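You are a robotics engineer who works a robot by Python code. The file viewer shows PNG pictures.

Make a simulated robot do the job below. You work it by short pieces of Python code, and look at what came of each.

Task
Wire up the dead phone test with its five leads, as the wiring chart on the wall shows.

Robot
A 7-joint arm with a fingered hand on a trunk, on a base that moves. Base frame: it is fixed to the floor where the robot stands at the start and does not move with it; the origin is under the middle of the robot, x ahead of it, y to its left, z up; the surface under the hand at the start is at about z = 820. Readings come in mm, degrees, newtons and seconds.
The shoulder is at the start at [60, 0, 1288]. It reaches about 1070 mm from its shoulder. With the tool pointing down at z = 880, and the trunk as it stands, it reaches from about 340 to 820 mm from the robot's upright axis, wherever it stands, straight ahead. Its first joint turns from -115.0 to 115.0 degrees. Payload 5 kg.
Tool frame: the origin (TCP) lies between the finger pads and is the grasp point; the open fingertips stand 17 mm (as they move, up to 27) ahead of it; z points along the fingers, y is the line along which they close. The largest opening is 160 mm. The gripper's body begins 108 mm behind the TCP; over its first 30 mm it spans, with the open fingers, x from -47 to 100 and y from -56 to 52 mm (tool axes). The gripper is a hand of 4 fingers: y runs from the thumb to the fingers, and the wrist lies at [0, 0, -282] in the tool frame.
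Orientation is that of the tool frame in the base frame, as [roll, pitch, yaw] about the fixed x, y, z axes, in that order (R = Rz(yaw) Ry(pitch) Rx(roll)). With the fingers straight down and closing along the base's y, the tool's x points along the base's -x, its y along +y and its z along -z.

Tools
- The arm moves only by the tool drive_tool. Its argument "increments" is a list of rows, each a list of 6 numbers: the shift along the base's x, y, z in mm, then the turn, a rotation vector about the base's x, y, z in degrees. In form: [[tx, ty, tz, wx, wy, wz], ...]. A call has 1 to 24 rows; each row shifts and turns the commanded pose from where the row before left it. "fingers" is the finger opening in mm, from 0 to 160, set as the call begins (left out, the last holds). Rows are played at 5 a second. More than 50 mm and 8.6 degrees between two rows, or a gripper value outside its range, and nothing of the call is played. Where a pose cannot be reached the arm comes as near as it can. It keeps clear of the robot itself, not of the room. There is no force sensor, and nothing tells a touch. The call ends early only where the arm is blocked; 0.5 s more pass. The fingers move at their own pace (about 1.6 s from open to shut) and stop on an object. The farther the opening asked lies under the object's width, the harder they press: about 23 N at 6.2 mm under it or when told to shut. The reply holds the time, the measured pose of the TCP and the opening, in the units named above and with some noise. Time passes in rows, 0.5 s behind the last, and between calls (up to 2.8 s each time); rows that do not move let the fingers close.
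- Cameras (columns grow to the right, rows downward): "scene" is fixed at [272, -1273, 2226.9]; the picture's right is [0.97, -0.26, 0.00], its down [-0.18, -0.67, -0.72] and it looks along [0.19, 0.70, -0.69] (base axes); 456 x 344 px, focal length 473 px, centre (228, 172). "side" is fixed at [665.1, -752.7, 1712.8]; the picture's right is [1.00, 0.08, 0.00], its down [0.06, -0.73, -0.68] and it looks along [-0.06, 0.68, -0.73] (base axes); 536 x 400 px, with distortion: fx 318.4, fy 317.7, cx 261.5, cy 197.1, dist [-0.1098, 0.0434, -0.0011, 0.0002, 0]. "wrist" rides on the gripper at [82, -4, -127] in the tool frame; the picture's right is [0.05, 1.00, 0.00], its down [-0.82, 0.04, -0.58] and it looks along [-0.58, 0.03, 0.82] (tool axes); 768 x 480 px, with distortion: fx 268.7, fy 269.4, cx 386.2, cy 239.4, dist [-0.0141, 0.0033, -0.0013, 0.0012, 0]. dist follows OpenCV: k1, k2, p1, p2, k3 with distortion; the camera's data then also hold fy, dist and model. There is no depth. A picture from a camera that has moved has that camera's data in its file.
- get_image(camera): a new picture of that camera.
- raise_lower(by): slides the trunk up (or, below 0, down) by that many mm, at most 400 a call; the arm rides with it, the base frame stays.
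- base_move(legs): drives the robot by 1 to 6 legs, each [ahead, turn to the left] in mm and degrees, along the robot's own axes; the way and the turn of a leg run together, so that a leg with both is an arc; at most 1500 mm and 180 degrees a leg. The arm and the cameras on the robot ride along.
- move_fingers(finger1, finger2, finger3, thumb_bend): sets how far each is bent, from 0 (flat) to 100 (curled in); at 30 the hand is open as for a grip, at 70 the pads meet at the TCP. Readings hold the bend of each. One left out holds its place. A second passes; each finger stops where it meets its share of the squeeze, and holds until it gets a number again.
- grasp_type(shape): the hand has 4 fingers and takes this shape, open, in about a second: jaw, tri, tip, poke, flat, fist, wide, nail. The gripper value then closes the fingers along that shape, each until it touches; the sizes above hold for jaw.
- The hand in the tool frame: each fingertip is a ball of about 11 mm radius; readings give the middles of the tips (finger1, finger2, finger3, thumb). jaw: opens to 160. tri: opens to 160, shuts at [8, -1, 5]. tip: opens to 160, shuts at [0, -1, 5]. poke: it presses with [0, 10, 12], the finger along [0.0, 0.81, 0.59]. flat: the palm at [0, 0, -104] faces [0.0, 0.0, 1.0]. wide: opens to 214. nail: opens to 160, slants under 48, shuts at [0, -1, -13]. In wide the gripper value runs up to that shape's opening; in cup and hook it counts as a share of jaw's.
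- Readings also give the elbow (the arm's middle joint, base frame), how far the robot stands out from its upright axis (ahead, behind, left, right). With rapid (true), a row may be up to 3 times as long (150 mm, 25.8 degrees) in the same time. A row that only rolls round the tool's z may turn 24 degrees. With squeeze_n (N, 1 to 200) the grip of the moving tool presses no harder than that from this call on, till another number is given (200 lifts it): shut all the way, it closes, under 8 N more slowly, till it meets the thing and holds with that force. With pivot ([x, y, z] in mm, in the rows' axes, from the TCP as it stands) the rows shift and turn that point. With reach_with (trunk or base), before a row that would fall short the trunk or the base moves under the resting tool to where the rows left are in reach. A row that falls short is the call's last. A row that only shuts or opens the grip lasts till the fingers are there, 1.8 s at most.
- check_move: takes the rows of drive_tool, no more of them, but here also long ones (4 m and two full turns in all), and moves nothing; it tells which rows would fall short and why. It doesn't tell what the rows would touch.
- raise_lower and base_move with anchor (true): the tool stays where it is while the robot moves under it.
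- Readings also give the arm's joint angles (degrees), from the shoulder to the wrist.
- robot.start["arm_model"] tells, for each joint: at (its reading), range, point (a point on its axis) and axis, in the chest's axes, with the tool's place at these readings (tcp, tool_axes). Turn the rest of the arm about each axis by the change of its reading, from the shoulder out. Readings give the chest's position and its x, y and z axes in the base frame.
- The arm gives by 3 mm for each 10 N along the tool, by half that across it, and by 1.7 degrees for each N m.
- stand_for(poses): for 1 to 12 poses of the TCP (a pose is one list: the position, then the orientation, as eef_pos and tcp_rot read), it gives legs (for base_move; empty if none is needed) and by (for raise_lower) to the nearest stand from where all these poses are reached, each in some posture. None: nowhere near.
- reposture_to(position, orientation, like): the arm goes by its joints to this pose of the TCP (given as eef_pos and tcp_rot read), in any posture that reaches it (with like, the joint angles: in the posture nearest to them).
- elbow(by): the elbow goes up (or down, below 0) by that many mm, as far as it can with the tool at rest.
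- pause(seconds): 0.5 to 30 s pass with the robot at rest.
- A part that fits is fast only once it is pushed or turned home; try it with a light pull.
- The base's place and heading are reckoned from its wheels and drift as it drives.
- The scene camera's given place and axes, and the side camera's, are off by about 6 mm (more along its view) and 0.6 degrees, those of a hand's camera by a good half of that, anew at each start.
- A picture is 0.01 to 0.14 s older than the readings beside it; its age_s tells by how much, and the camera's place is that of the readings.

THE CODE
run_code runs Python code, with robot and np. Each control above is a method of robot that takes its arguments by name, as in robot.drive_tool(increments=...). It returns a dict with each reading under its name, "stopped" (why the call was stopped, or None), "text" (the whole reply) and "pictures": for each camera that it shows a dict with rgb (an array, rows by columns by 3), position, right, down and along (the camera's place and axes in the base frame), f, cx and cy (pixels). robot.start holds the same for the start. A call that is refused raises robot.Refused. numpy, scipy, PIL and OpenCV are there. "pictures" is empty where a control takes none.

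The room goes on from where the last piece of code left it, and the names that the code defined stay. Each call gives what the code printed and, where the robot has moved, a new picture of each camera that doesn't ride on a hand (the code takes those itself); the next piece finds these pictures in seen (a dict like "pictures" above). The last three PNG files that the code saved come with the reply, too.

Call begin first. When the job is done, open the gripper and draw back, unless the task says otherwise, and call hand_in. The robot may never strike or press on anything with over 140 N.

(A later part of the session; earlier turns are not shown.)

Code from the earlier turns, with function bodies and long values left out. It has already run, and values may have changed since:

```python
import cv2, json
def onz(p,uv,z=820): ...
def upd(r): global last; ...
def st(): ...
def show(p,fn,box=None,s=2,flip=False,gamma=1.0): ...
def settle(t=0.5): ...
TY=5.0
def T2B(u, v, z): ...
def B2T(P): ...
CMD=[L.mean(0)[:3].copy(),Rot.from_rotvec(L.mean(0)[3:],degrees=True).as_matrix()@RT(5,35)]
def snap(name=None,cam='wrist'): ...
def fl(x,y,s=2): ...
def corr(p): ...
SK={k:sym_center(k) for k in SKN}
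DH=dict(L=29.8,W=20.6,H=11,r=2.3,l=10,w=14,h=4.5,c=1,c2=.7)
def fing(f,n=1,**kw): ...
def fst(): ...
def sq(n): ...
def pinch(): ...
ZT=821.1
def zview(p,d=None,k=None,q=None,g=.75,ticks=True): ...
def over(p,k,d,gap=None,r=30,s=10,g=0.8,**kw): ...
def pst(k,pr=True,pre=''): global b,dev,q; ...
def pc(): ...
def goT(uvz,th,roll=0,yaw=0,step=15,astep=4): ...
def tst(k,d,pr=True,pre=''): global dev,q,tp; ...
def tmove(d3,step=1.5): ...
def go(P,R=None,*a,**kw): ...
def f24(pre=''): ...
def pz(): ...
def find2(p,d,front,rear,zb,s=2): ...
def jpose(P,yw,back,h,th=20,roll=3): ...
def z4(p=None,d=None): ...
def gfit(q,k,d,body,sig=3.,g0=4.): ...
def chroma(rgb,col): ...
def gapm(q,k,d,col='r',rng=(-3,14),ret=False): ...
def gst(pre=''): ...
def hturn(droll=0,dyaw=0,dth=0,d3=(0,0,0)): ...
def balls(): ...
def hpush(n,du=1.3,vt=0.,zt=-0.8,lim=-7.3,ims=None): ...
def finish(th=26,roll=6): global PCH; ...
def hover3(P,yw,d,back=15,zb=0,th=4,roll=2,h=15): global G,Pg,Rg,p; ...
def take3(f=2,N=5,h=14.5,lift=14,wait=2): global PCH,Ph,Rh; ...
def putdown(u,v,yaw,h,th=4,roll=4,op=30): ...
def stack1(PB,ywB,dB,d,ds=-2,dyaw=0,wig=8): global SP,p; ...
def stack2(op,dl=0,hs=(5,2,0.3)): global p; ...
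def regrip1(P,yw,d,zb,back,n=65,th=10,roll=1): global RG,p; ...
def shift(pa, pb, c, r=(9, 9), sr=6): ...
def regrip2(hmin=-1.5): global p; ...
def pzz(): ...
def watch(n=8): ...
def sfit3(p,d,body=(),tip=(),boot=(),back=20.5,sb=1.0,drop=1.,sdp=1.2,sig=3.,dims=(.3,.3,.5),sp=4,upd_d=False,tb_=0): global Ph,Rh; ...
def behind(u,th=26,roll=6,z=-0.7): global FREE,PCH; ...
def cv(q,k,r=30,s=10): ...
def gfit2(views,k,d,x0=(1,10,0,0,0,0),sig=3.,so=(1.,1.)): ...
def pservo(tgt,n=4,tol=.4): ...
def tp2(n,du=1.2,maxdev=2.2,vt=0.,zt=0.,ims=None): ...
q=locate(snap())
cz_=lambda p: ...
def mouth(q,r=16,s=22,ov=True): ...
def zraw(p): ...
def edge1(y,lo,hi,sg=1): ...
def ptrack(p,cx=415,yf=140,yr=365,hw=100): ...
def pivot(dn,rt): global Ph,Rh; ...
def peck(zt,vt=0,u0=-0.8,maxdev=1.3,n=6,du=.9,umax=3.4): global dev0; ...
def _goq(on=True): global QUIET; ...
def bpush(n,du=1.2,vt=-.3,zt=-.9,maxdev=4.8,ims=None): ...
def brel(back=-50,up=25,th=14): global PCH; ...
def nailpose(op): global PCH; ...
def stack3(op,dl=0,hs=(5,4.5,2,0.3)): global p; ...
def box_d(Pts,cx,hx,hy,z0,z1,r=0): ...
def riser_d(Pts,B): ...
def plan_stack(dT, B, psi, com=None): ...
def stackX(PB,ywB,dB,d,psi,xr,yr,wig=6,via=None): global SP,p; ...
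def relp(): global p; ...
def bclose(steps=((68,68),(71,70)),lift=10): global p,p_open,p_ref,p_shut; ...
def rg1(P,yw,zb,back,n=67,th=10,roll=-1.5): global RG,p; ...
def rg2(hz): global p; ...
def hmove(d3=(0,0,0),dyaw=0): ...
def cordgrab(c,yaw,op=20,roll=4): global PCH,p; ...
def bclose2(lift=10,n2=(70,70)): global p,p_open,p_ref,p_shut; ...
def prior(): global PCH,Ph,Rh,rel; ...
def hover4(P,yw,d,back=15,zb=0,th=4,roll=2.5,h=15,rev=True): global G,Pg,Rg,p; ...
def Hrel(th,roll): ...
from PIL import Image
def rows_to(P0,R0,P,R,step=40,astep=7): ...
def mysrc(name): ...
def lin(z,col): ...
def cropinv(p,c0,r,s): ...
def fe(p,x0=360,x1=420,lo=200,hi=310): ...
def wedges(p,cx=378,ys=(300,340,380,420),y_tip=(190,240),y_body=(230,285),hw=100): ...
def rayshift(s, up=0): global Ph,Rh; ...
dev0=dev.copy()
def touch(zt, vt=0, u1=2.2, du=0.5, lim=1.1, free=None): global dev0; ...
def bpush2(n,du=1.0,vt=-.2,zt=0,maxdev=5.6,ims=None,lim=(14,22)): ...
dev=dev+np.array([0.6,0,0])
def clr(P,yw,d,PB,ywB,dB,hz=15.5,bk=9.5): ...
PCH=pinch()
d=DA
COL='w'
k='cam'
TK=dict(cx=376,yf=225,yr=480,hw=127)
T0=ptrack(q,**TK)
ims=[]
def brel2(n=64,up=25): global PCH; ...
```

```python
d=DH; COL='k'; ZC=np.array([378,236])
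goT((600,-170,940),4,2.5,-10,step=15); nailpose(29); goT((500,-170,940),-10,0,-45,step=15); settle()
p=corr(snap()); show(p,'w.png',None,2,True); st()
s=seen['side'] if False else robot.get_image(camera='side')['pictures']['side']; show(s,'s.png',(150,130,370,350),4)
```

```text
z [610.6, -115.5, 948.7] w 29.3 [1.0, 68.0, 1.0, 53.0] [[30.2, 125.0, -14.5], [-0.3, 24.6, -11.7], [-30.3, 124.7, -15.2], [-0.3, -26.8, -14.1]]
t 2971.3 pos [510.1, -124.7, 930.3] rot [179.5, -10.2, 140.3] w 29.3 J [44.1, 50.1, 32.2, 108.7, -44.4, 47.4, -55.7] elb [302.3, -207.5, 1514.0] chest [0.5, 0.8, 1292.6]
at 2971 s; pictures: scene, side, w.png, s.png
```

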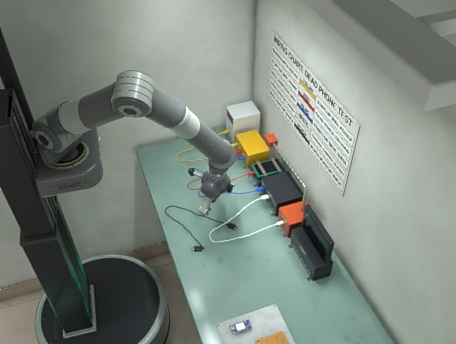

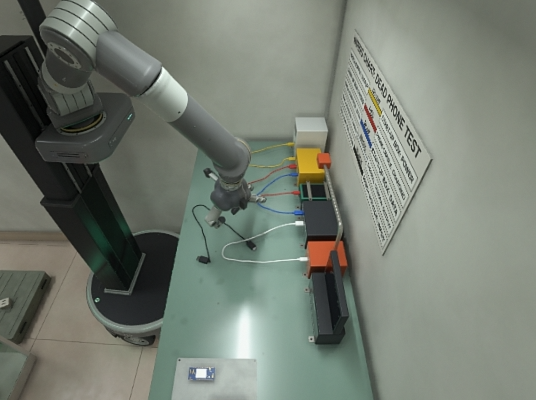

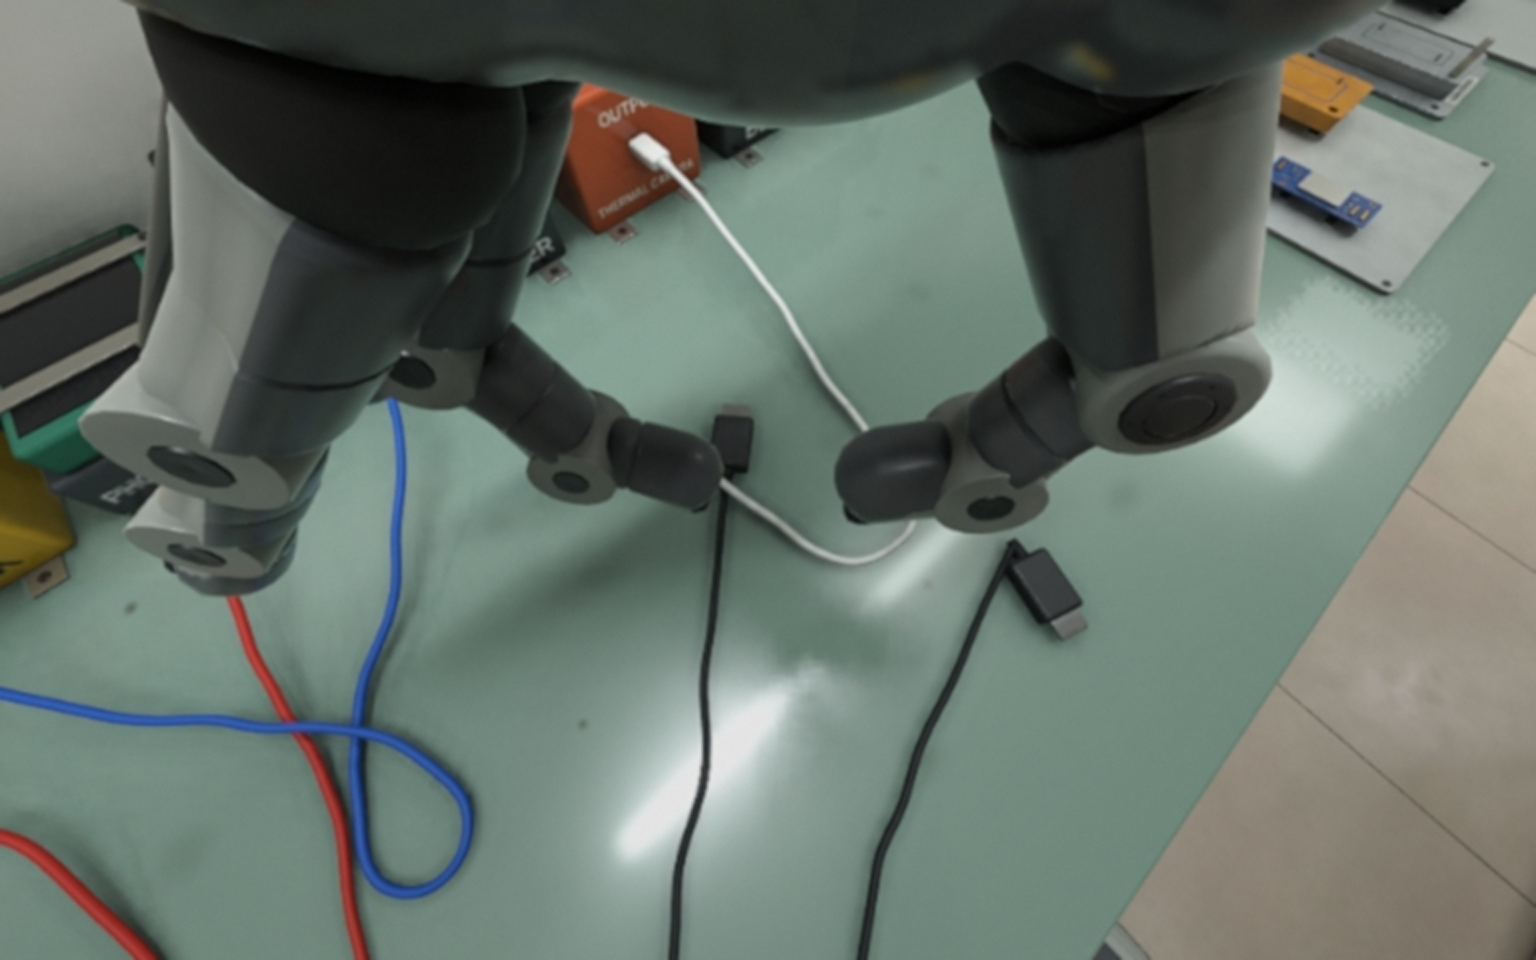

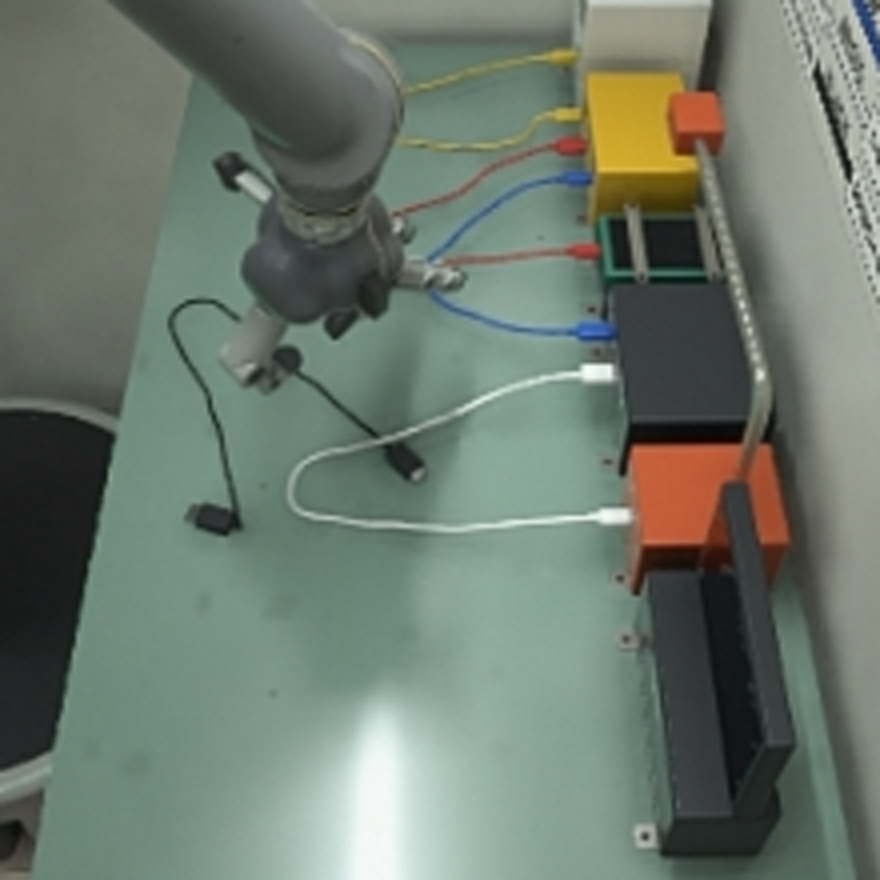

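```python
T_=lambda xy,z=2: np.array(B2T(onz(p,fl(*xy),ZT+z)))[:2].round(0).tolist()
print('black2',[T_(c) for c in ((724,485),(719,540),(714,600),(706,690),(705,760),(682,870),(674,955))])
print('black1',[T_(c) for c in ((1012,545),(960,660),(915,760),(880,860),(864,955))])
print('white',[T_(c) for c in ((724,485),(790,535),(850,562),(910,525),(865,425),(790,320))])
print('blue',[T_(c,4) for c in ((398,480),(390,620),(360,700),(355,800),(370,880),(410,893),(465,820),(400,742))])
PB2,ywB2=find2(p,DH,(734,418),(729,468),0); PB1,ywB1=find2(p,DH,(1062,605),(1028,556),0)
print('P2',np.array(B2T(PB2)).round(1),ywB2-TY,'P1',np.array(B2T(PB1)).round(1),ywB1-TY)
sc_=robot.get_image(camera='side')['pictures']['side']
print([np.array(B2T(onz(sc_,(150+x/4,130+y/4),ZT+2)))[:2].round(0).tolist() for x,y in ((235,315),(200,300),(172,320),(185,360),(215,410),(225,470))])
```

```text
black2 [[554.0, -187.0], [533.0, -167.0], [513.0, -146.0], [485.0, -119.0], [465.0, -102.0], [442.0, -72.0], [424.0, -54.0]]
black1 [[437.0, -269.0], [420.0, -210.0], [408.0, -166.0], [394.0, -130.0], [378.0, -105.0]]
white [[554.0, -187.0], [512.0, -194.0], [483.0, -206.0], [477.0, -241.0], [530.0, -265.0], [610.0, -285.0]]
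blue [[668.0, -65.0], [604.0, -31.0], [581.0, -6.0], [547.0, 11.0], [518.0, 18.0], [504.0, 9.0], [511.0, -19.0], [554.0, -12.0]]
click [ 592.8 -162.8  832.1] -40.5 len 28.8
plug [ 594.2 -164.   826.4] yaw -42.4 e 2.7
click [ 424.7 -221.1  832.1] 168.0 len 24.6
plug [ 423.96 -220.71  826.4 ] yaw 167.7 e 4.2
P2 [ 577.6 -215.2  826.4] -47.39613075568869 P1 [ 403.1 -256.8  826.4] 162.7037283082766
[[404.0, -41.0], [369.0, -23.0], [346.0, -47.0], [365.0, -95.0], [399.0, -150.0], [414.0, -213.0]]
at 2971 s; pictures: none, as the robot has not moved
```

```python
goT((505,-140,915),3,4,-120,astep=7); goT((505,-140,900),3,4,-180,astep=7); goT((505,-138,880),3,4,-225,astep=7); fing(20,n=3); settle(); p=corr(snap())
e=cordgrab((505,-138),-225)
Image.fromarray(np.hstack([zview(p),cv2.resize(np.ascontiguousarray(p['rgb'][::-1,::-1]),(1280,800))])).save('b.png'); st(); fst()
```

```text
dz 2.1
t 2983.4 pos [515.1, -91.8, 830.9] rot [175.5, 2.9, -39.7] w 19.4 J [-2.2, 56.9, -13.9, 108.4, 18.8, 26.0, 93.0] elb [404.1, 3.5, 1470.3] chest [0.5, 0.8, 1293.0]
  z [515.1, -91.8, 830.9] w 19.4 [8.0, 70.0, 2.0, 55.0] [[29.6, 115.9, -7.2], [-0.6, 21.4, -10.8], [-29.7, 122.6, -13.9], [-0.4, -23.7, -13.8]]
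at 2983 s; pictures: scene, side
```

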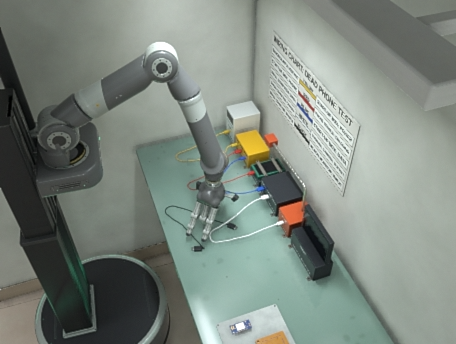

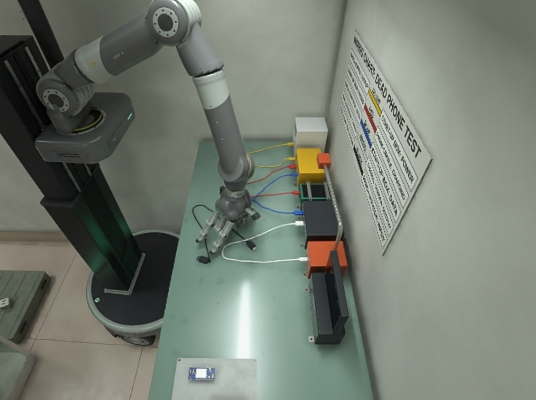

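```python
show(p,'w.png',None,2,True)
```

```text
at 2983 s; pictures: w.png
```

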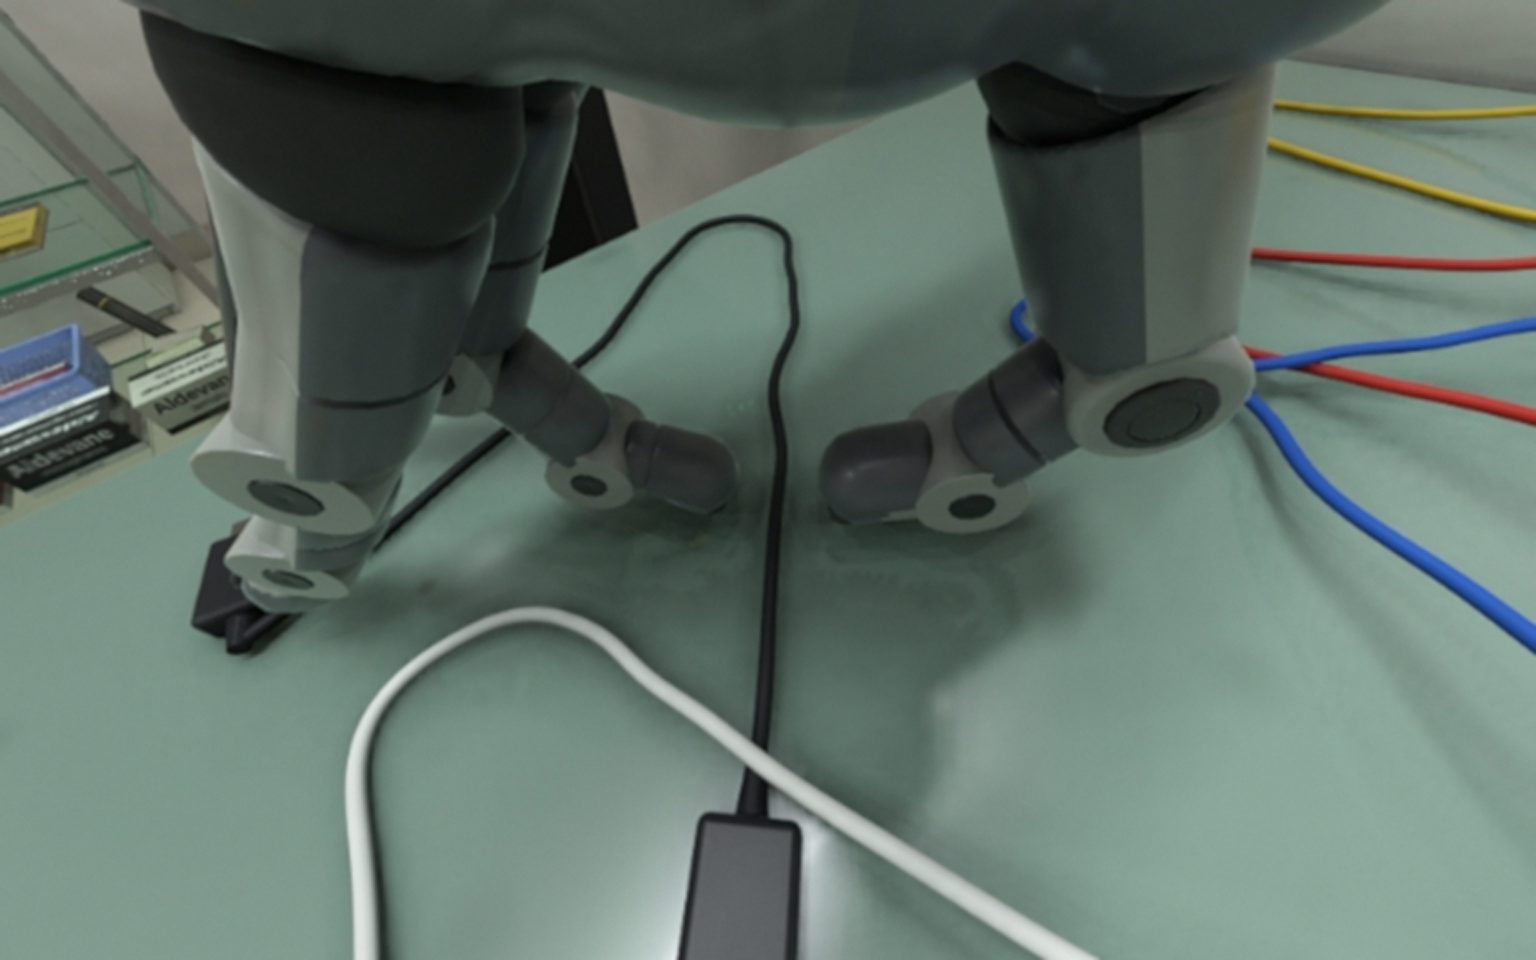

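```python
tmove([0,0,-6.8-e]); print(pz())
fing(2,n=3,squeeze_n=5); fst(); a1=z4()
upd(robot.move_fingers(finger1=0,finger3=0)); fst(); a2=z4()
go(CMD[0]+T2B(-7,10,0.7),CMD[1],step=3); settle(); fst(); p=corr(snap())
Image.fromarray(np.hstack([a1,a2,z4(p)])).save('a.png'); show(p,'w.png',None,2,True)
```

```text
13.059922533544864
  z [514.7, -91.3, 821.9] w 0.0 [10.0, 75.0, 10.0, 85.0] [[29.9, 114.7, -5.9], [-0.1, 6.7, -12.2], [-29.9, 113.7, -5.3], [0.1, -12.3, -13.5]]
  z [514.8, -91.3, 822.0] w 113.6 [11.0, 75.0, 11.0, 85.0] [[29.4, 112.7, -4.6], [-0.1, 6.7, -12.2], [-31.0, 112.8, -4.6], [0.1, -12.3, -13.5]]
  z [507.0, -84.1, 822.1] w 111.3 [13.0, 75.0, 13.0, 85.0] [[30.3, 110.6, -2.9], [-0.1, 6.7, -12.2], [-29.9, 110.6, -3.3], [0.1, -12.3, -13.5]]
at 2990 s; pictures: scene, side, a.png, w.png
```

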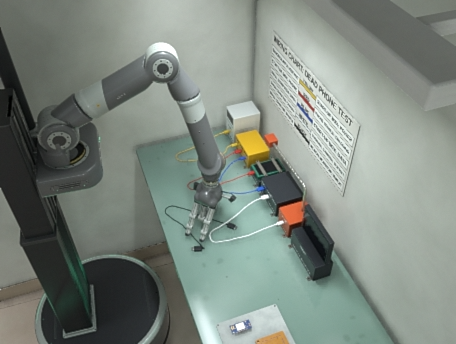

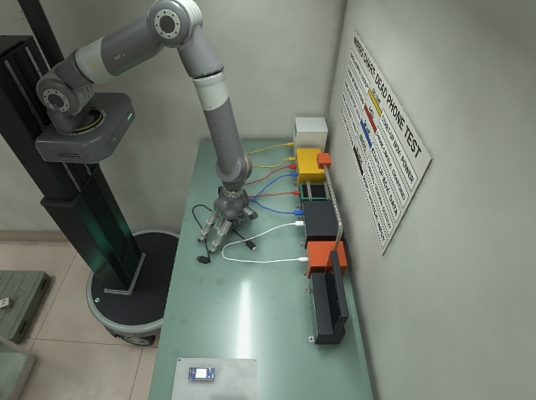

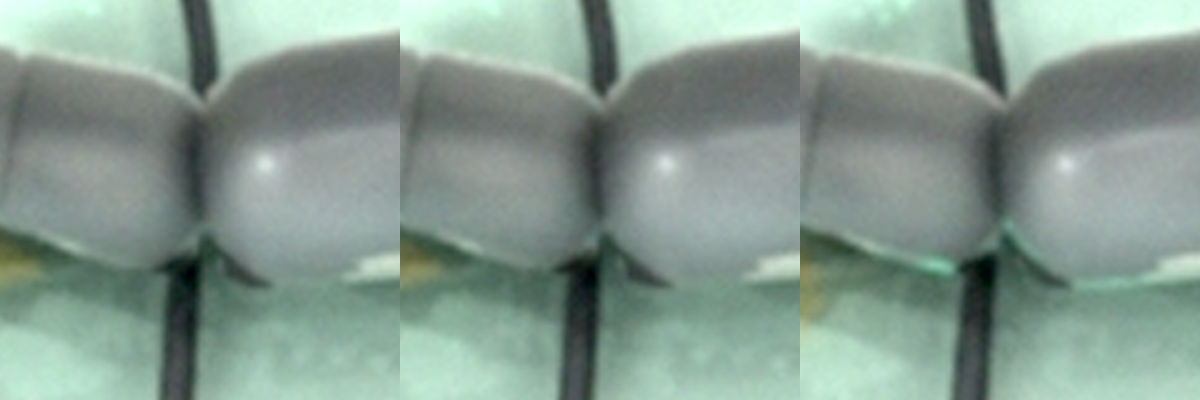

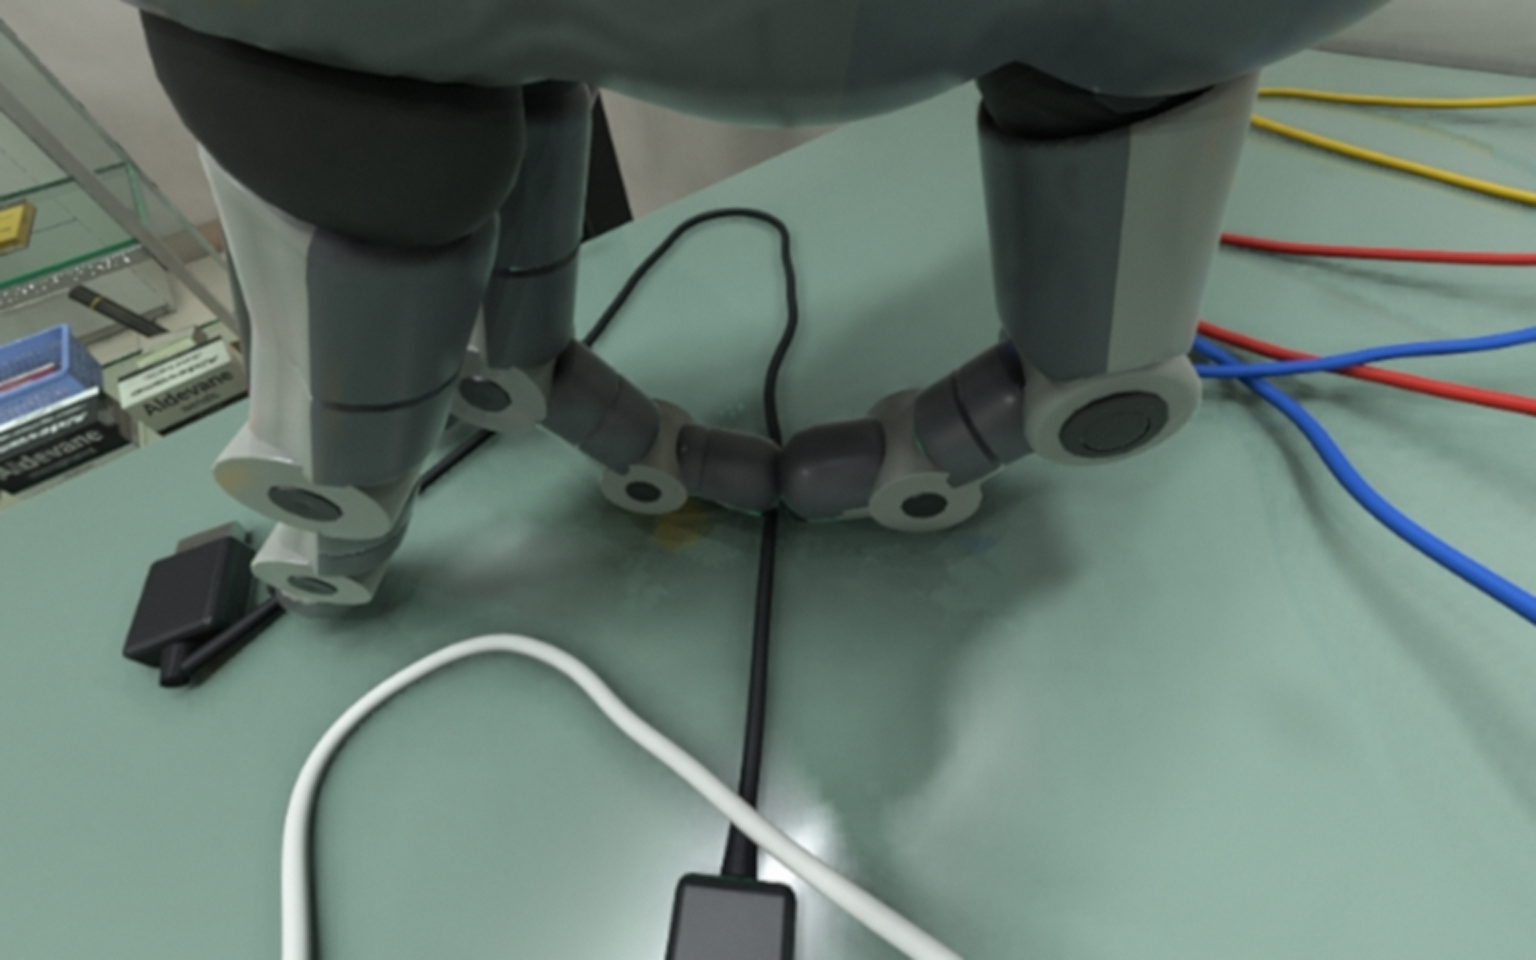

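```python
fing(14,n=3,squeeze_n=20); tmove([0,0,-1.5]); print(pz()); a0=z4()
fing(0,n=4,squeeze_n=20); fst(); a1=z4()
go(CMD[0]+T2B(-7,10,0.5),CMD[1],step=3); settle(); fst(); p=corr(snap()); print(pz())
Image.fromarray(np.hstack([a0,a1,z4(p)])).save('a.png'); show(p,'w.png',None,2,True)
```

```text
12.244645818051026
  z [507.7, -83.9, 821.2] w 0.0 [13.0, 75.0, 12.0, 83.0] [[30.1, 111.8, -5.0], [-0.8, 8.5, -10.7], [-29.7, 113.3, -4.6], [0.8, -9.9, -13.3]]
  z [501.2, -74.2, 822.6] w 0.0 [23.0, 76.0, 26.0, 83.0] [[30.0, 100.4, 2.3], [0.3, 6.1, -11.8], [-30.2, 95.6, 4.1], [-1.0, -9.8, -12.6]]
13.576200960204915
at 2996 s; pictures: scene, side, a.png, w.png
```

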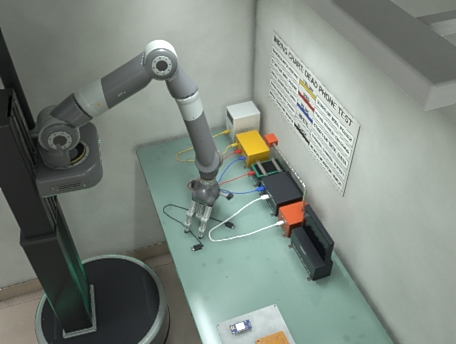

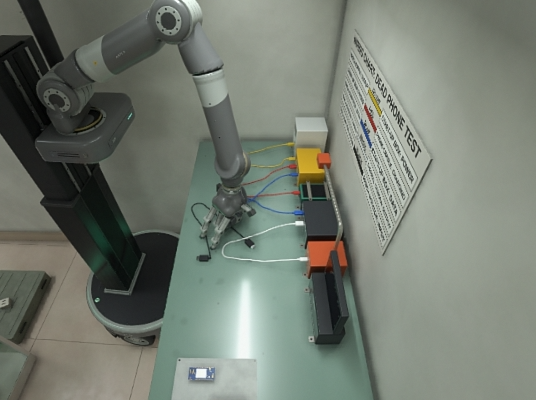

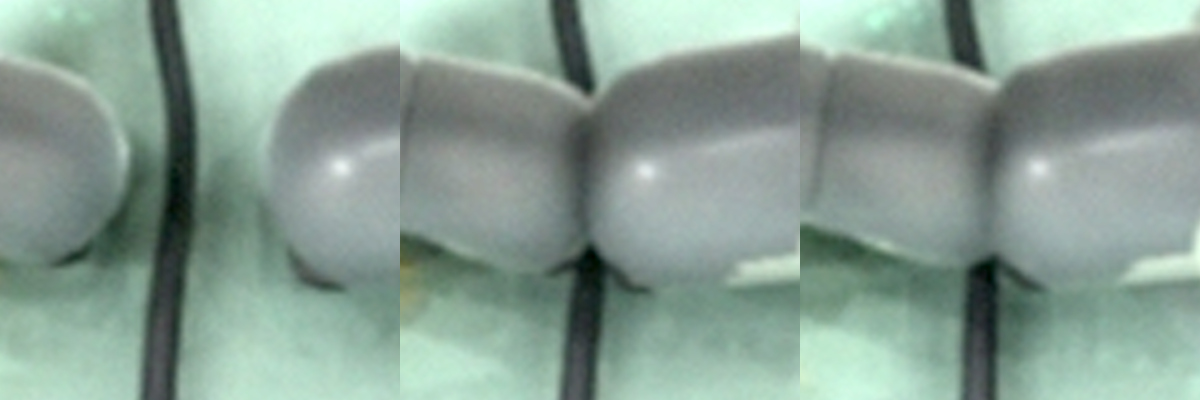

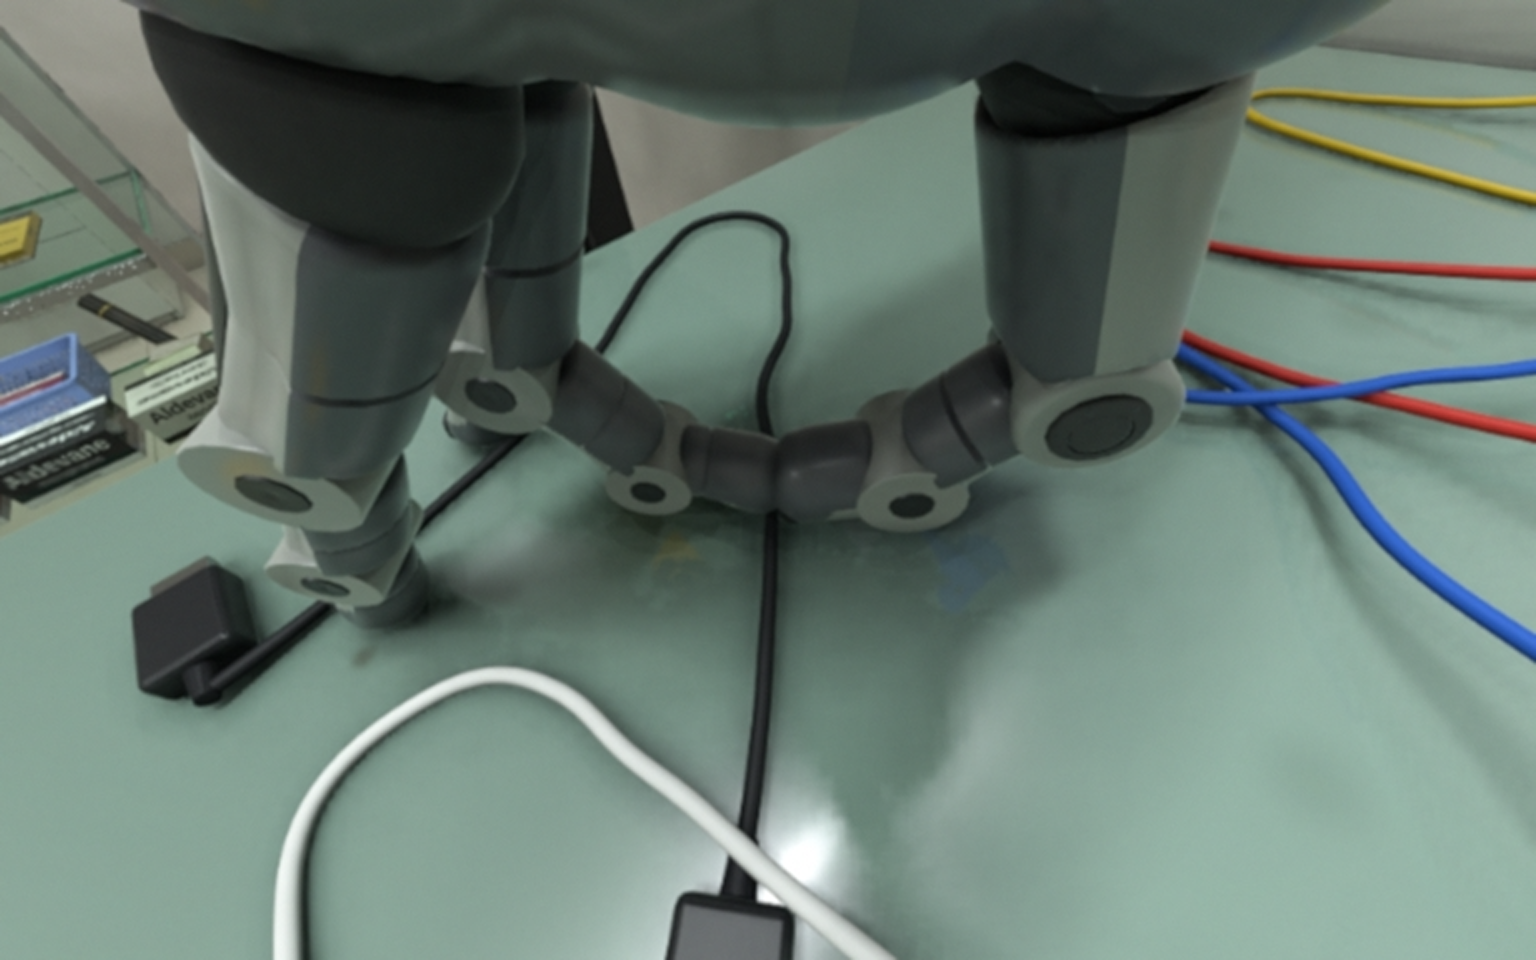

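```python
go(CMD[0]+T2B(-11,22,0.5),CMD[1],step=4); settle(); fst(); p=corr(snap()); print(pz()); show(p,'w.png',None,2,True)
s=robot.get_image(camera='side')['pictures']['side']; show(s,'s.png',(170,170,330,290),6)
```

```text
go err [1.57 0.51 3.63] [-1.22  0.24  0.86]
  z [488.7, -52.9, 823.8] w 0.0 [23.0, 76.0, 26.0, 83.0] [[29.3, 99.5, 2.5], [0.3, 6.1, -11.8], [-30.2, 95.6, 4.1], [-1.0, -9.8, -12.6]]
14.780204497208274
at 2998 s; pictures: scene, side, w.png, s.png
```

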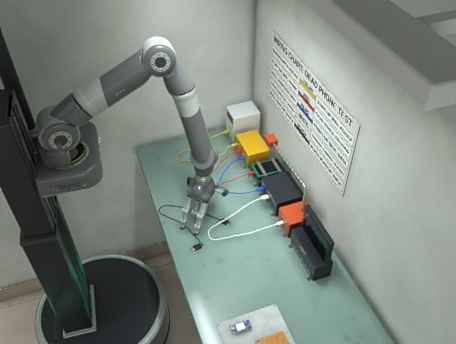

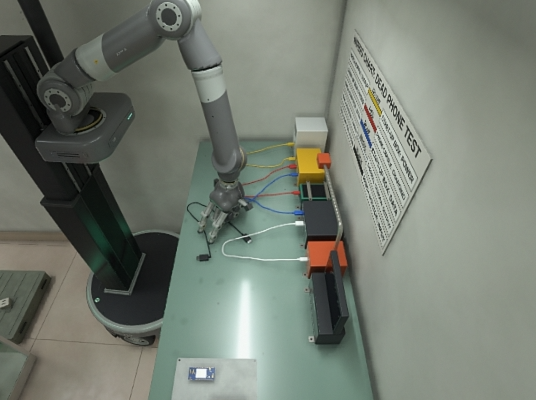

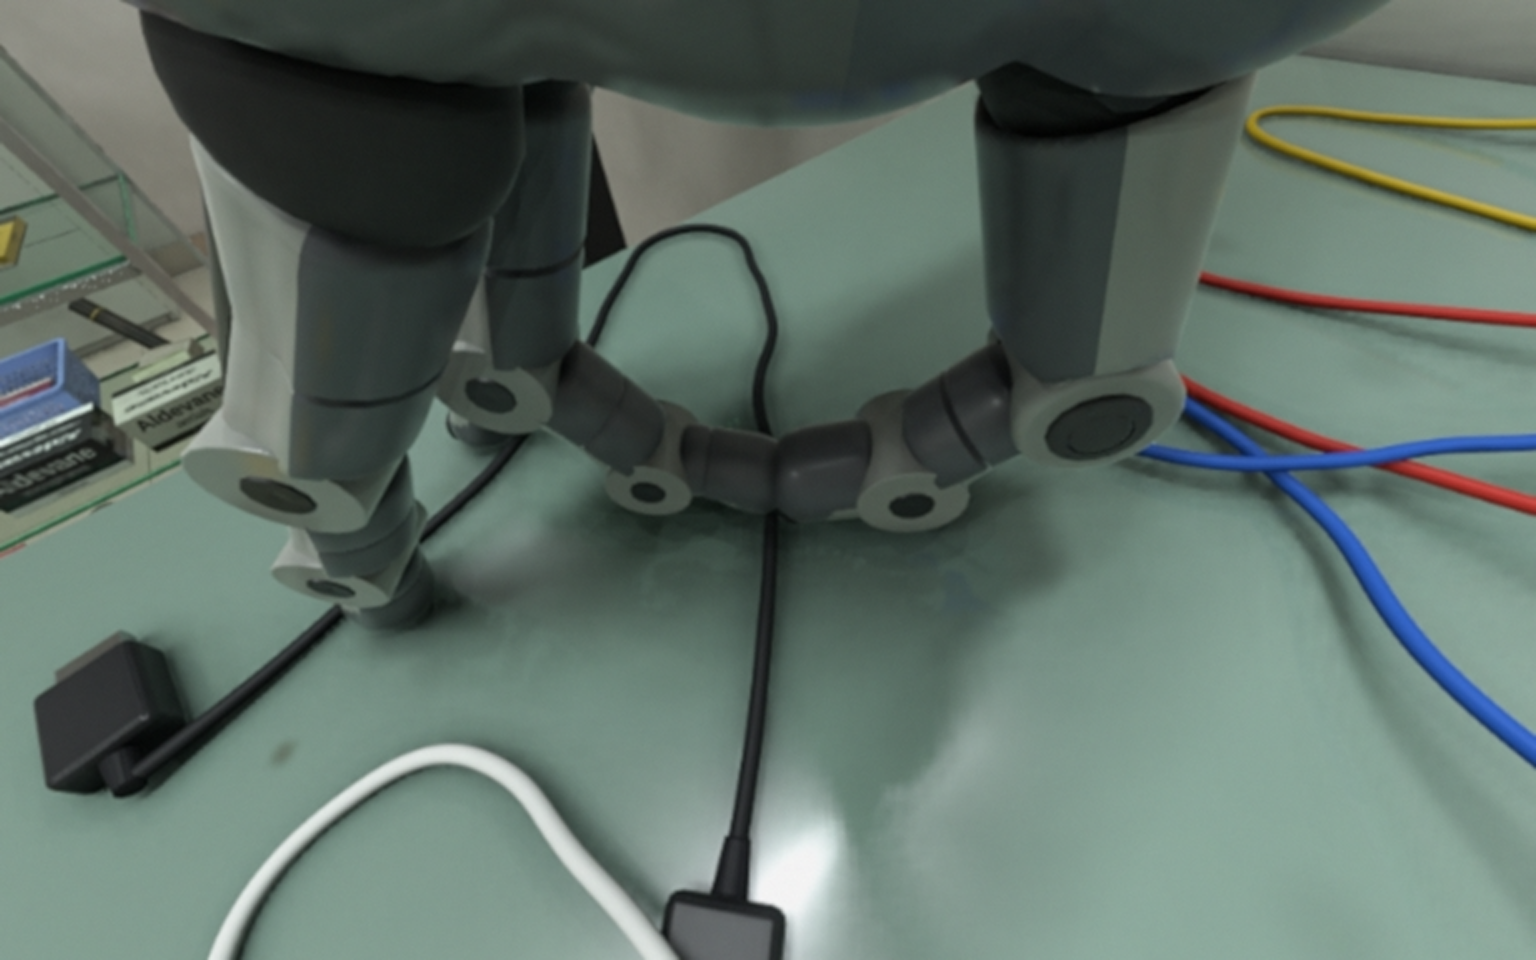

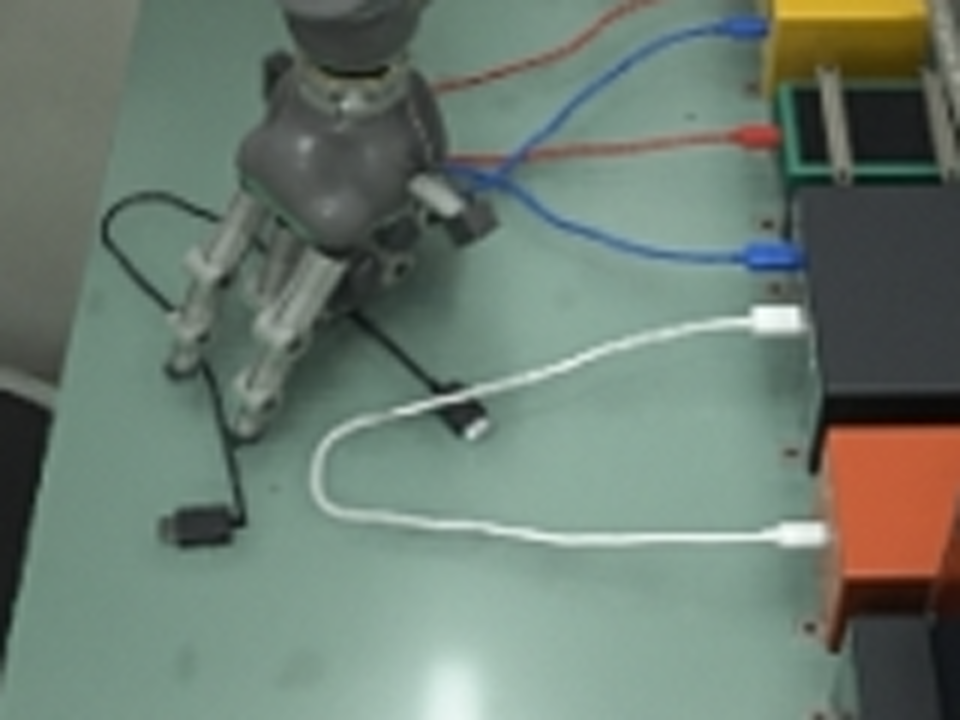

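```python
go(CMD[0]+T2B(-24,40,1.5),CMD[1],step=4); settle(); fst(); p=corr(snap()); print(pz()); show(p,'w.png',None,2,True)
s=robot.get_image(camera='side')['pictures']['side']; show(s,'s.png',(170,170,330,290),6)
```

```text
z [460.8, -15.1, 823.6] w 0.0 [24.0, 76.0, 27.0, 83.0] [[29.7, 97.3, 2.4], [0.3, 6.1, -11.8], [-29.3, 94.7, 4.0], [-1.0, -9.8, -12.6]]
14.586246866903707
at 3002 s; pictures: scene, side, w.png, s.png
```

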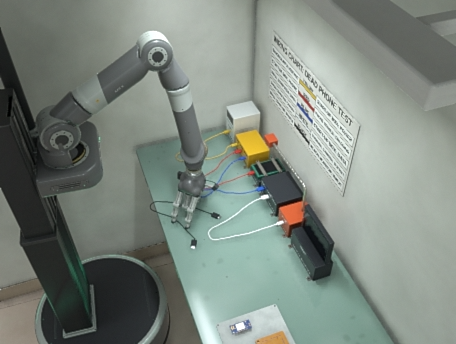

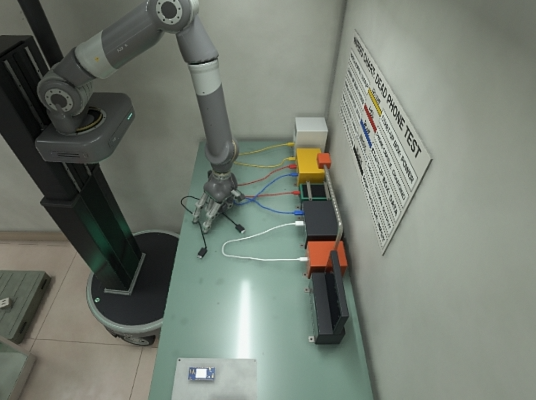

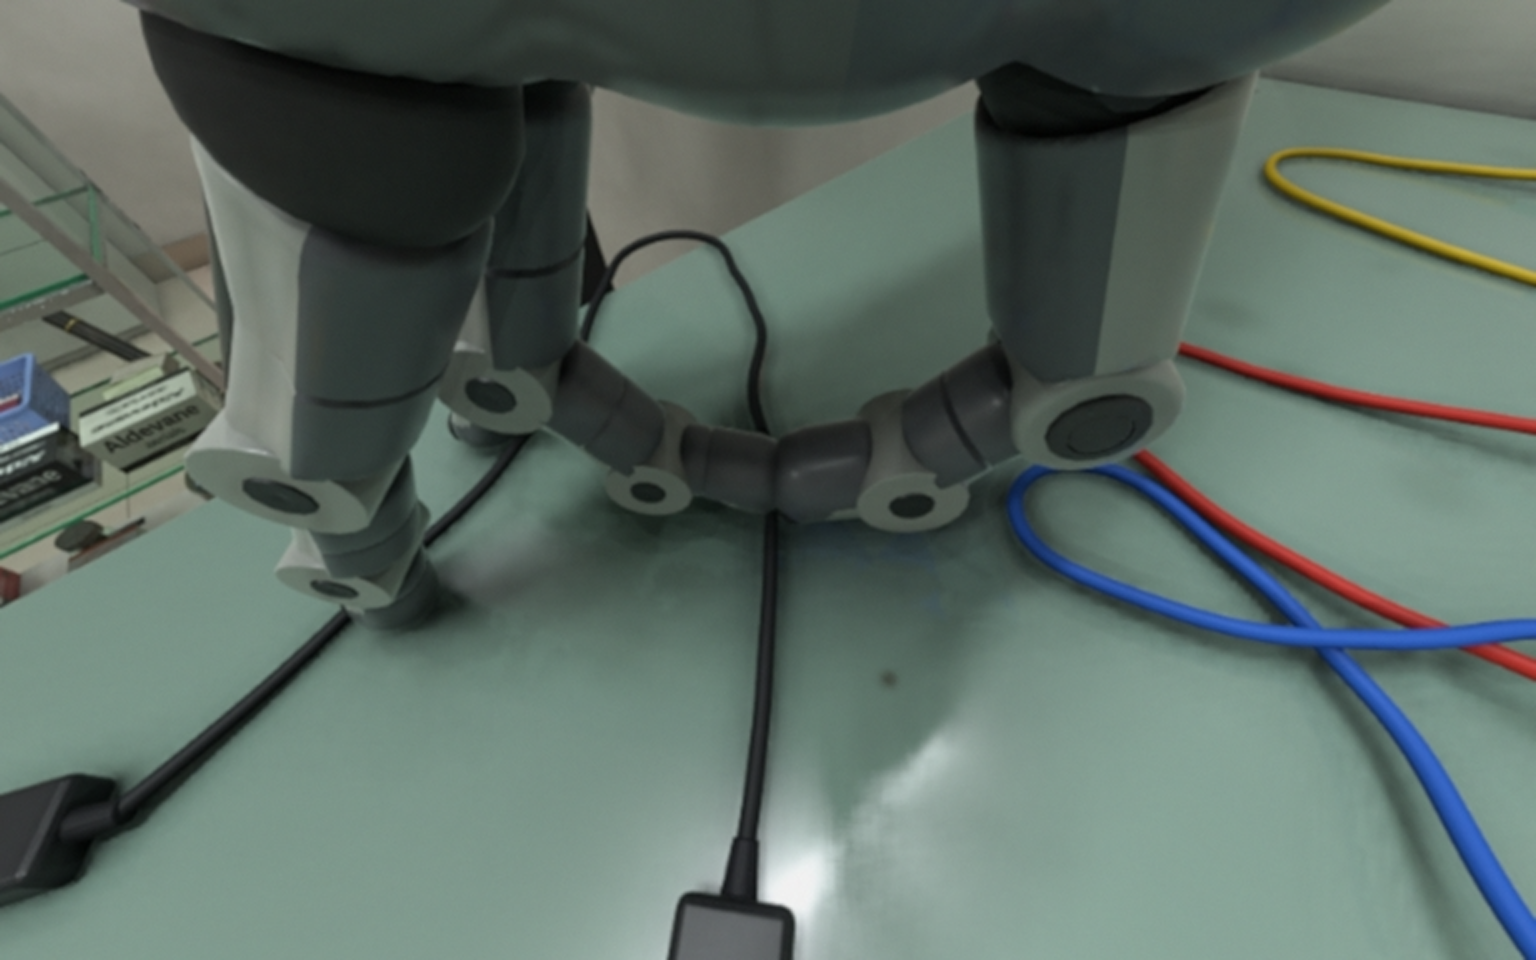

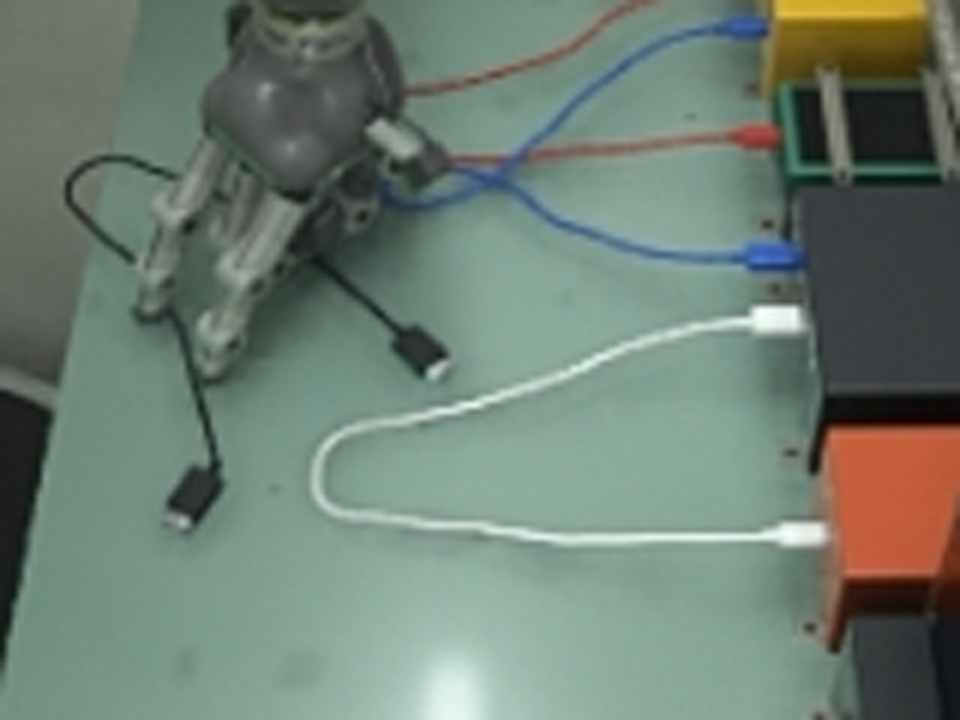

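```python
fing(20,n=6); settle(1); fst(); go(CMD[0]+[0,0,12],CMD[1],step=3); go(CMD[0]+[0,0,40],CMD[1],step=10); sq(200); fing(29,n=3); PCH=pinch()
goT((440,-150,890),4,2.5,-175,astep=7); goT((425,-215,885),4,2.5,-125,astep=7); settle(); p=corr(snap()); show(p,'w.png',None,2,True); st(); fst()
```

```text
z [460.6, -15.3, 823.8] w 19.0 [1.0, 70.0, 2.0, 55.0] [[30.0, 125.0, -14.8], [0.6, 21.2, -12.1], [-29.9, 124.0, -14.1], [-0.3, -22.9, -13.7]]
t 3013.3 pos [441.4, -178.4, 873.9] rot [177.3, 3.7, 60.1] w 26.5 J [21.1, 45.5, -1.4, 124.8, -25.5, 9.3, 28.3] elb [339.8, -108.5, 1534.0] chest [-0.3, -0.2, 1291.6]
  z [441.4, -178.4, 873.9] w 26.5 [1.0, 68.0, 2.0, 53.0] [[30.0, 125.0, -14.8], [0.2, 24.7, -12.1], [-29.5, 124.1, -14.8], [0.6, -27.3, -14.8]]
at 3013 s; pictures: scene, side, w.png
```

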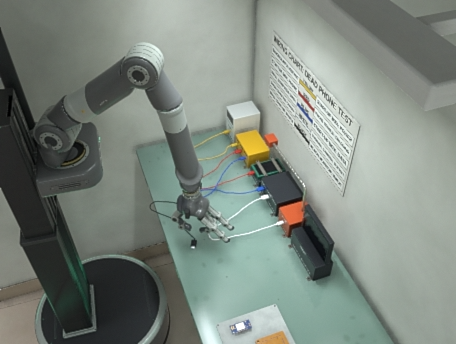

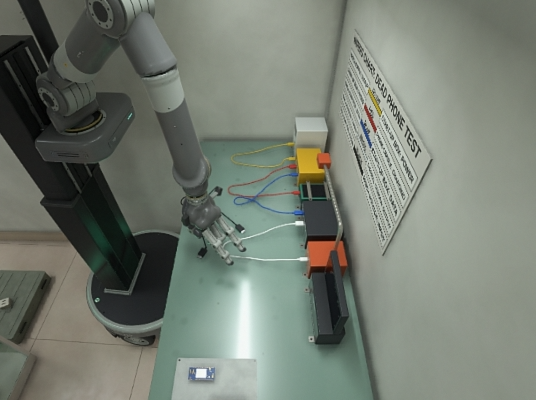

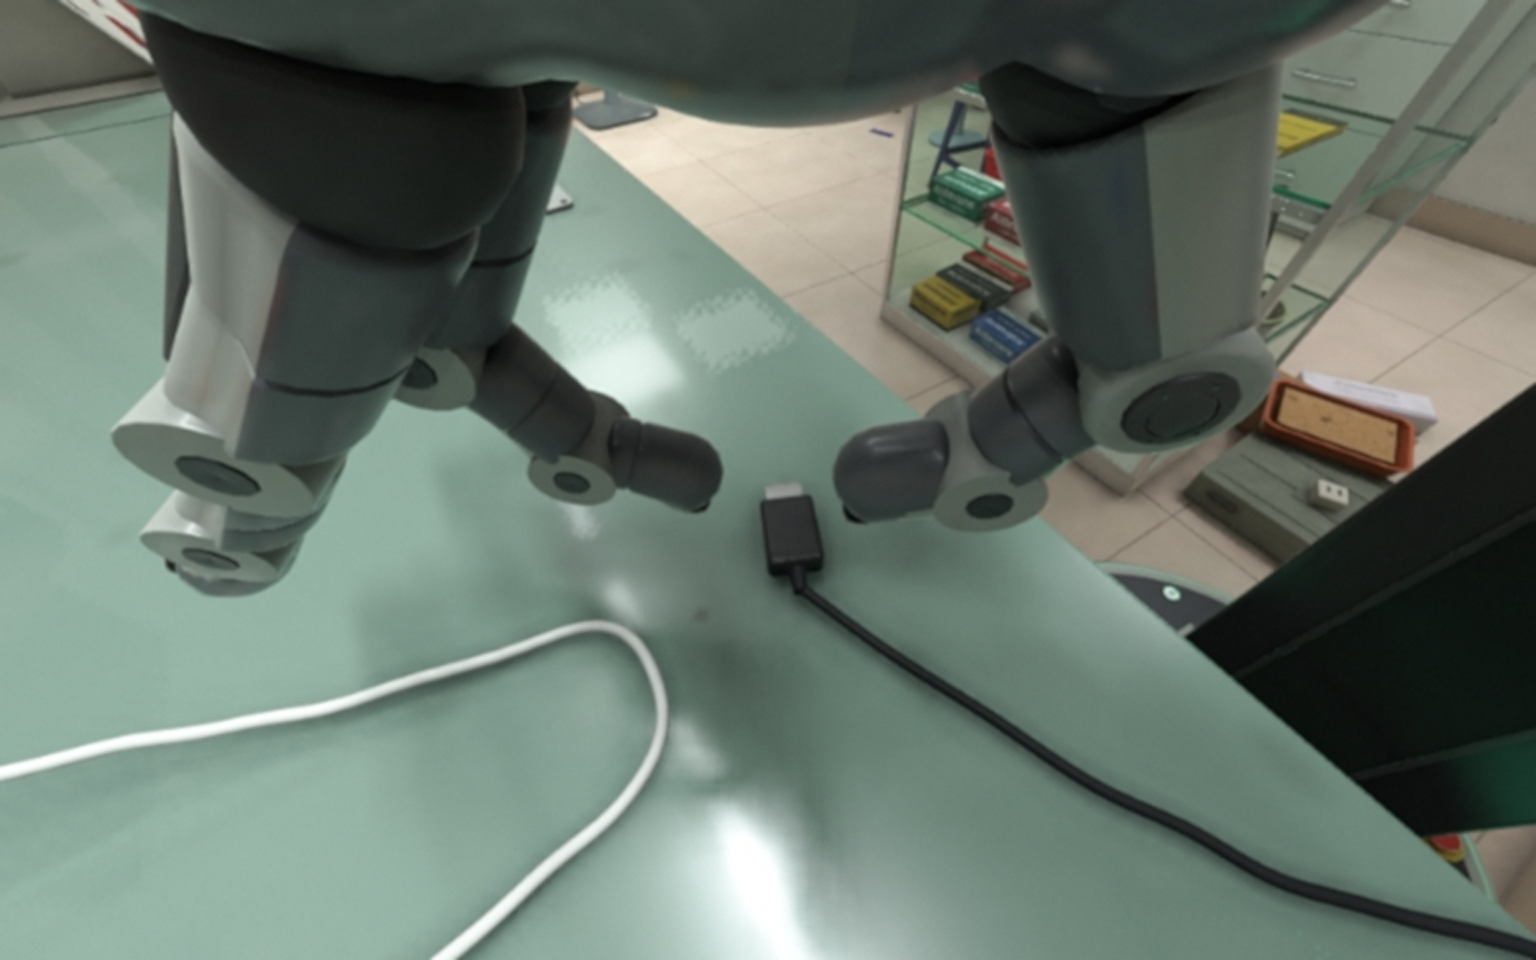

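```python
PB1,ywB1=find2(p,DH,(786,497),(795,556),0); print(np.array(B2T(PB1)).round(1),ywB1-TY)
fing(31,n=3); PCH=pinch()
hover4(PB1,ywB1,DH,15,0,roll=5.5,rev=False)
```

```text
click [ 421.3 -211.1  832.1] -111.5 len 26.2
plug [ 421.74 -210.67  826.4 ] yaw -109.8 e 3.6
[ 401.8 -246.6  826.4] -114.7699336732274
seen [ 402.3 -247.1  826.4] -114.9 e 4.0 shift [ 0.6 -0.5  0. ] off [-0.7 -2.2  2.7]
t 3016.6 pos [429.2, -197.7, 835.3] rot [174.4, 3.6, 70.2] w 30.4 J [20.2, 51.2, -6.0, 125.8, -27.9, -3.6, 25.7] elb [364.3, -117.9, 1504.8] chest [1.2, 0.0, 1292.4]
tips [array([ 535., -258.,  862.]), array([ 433., -244.,  851.]), array([ 509., -312.,  865.]), array([ 383., -222.,  848.])]
at 3017 s; pictures: scene, side, b.png
```

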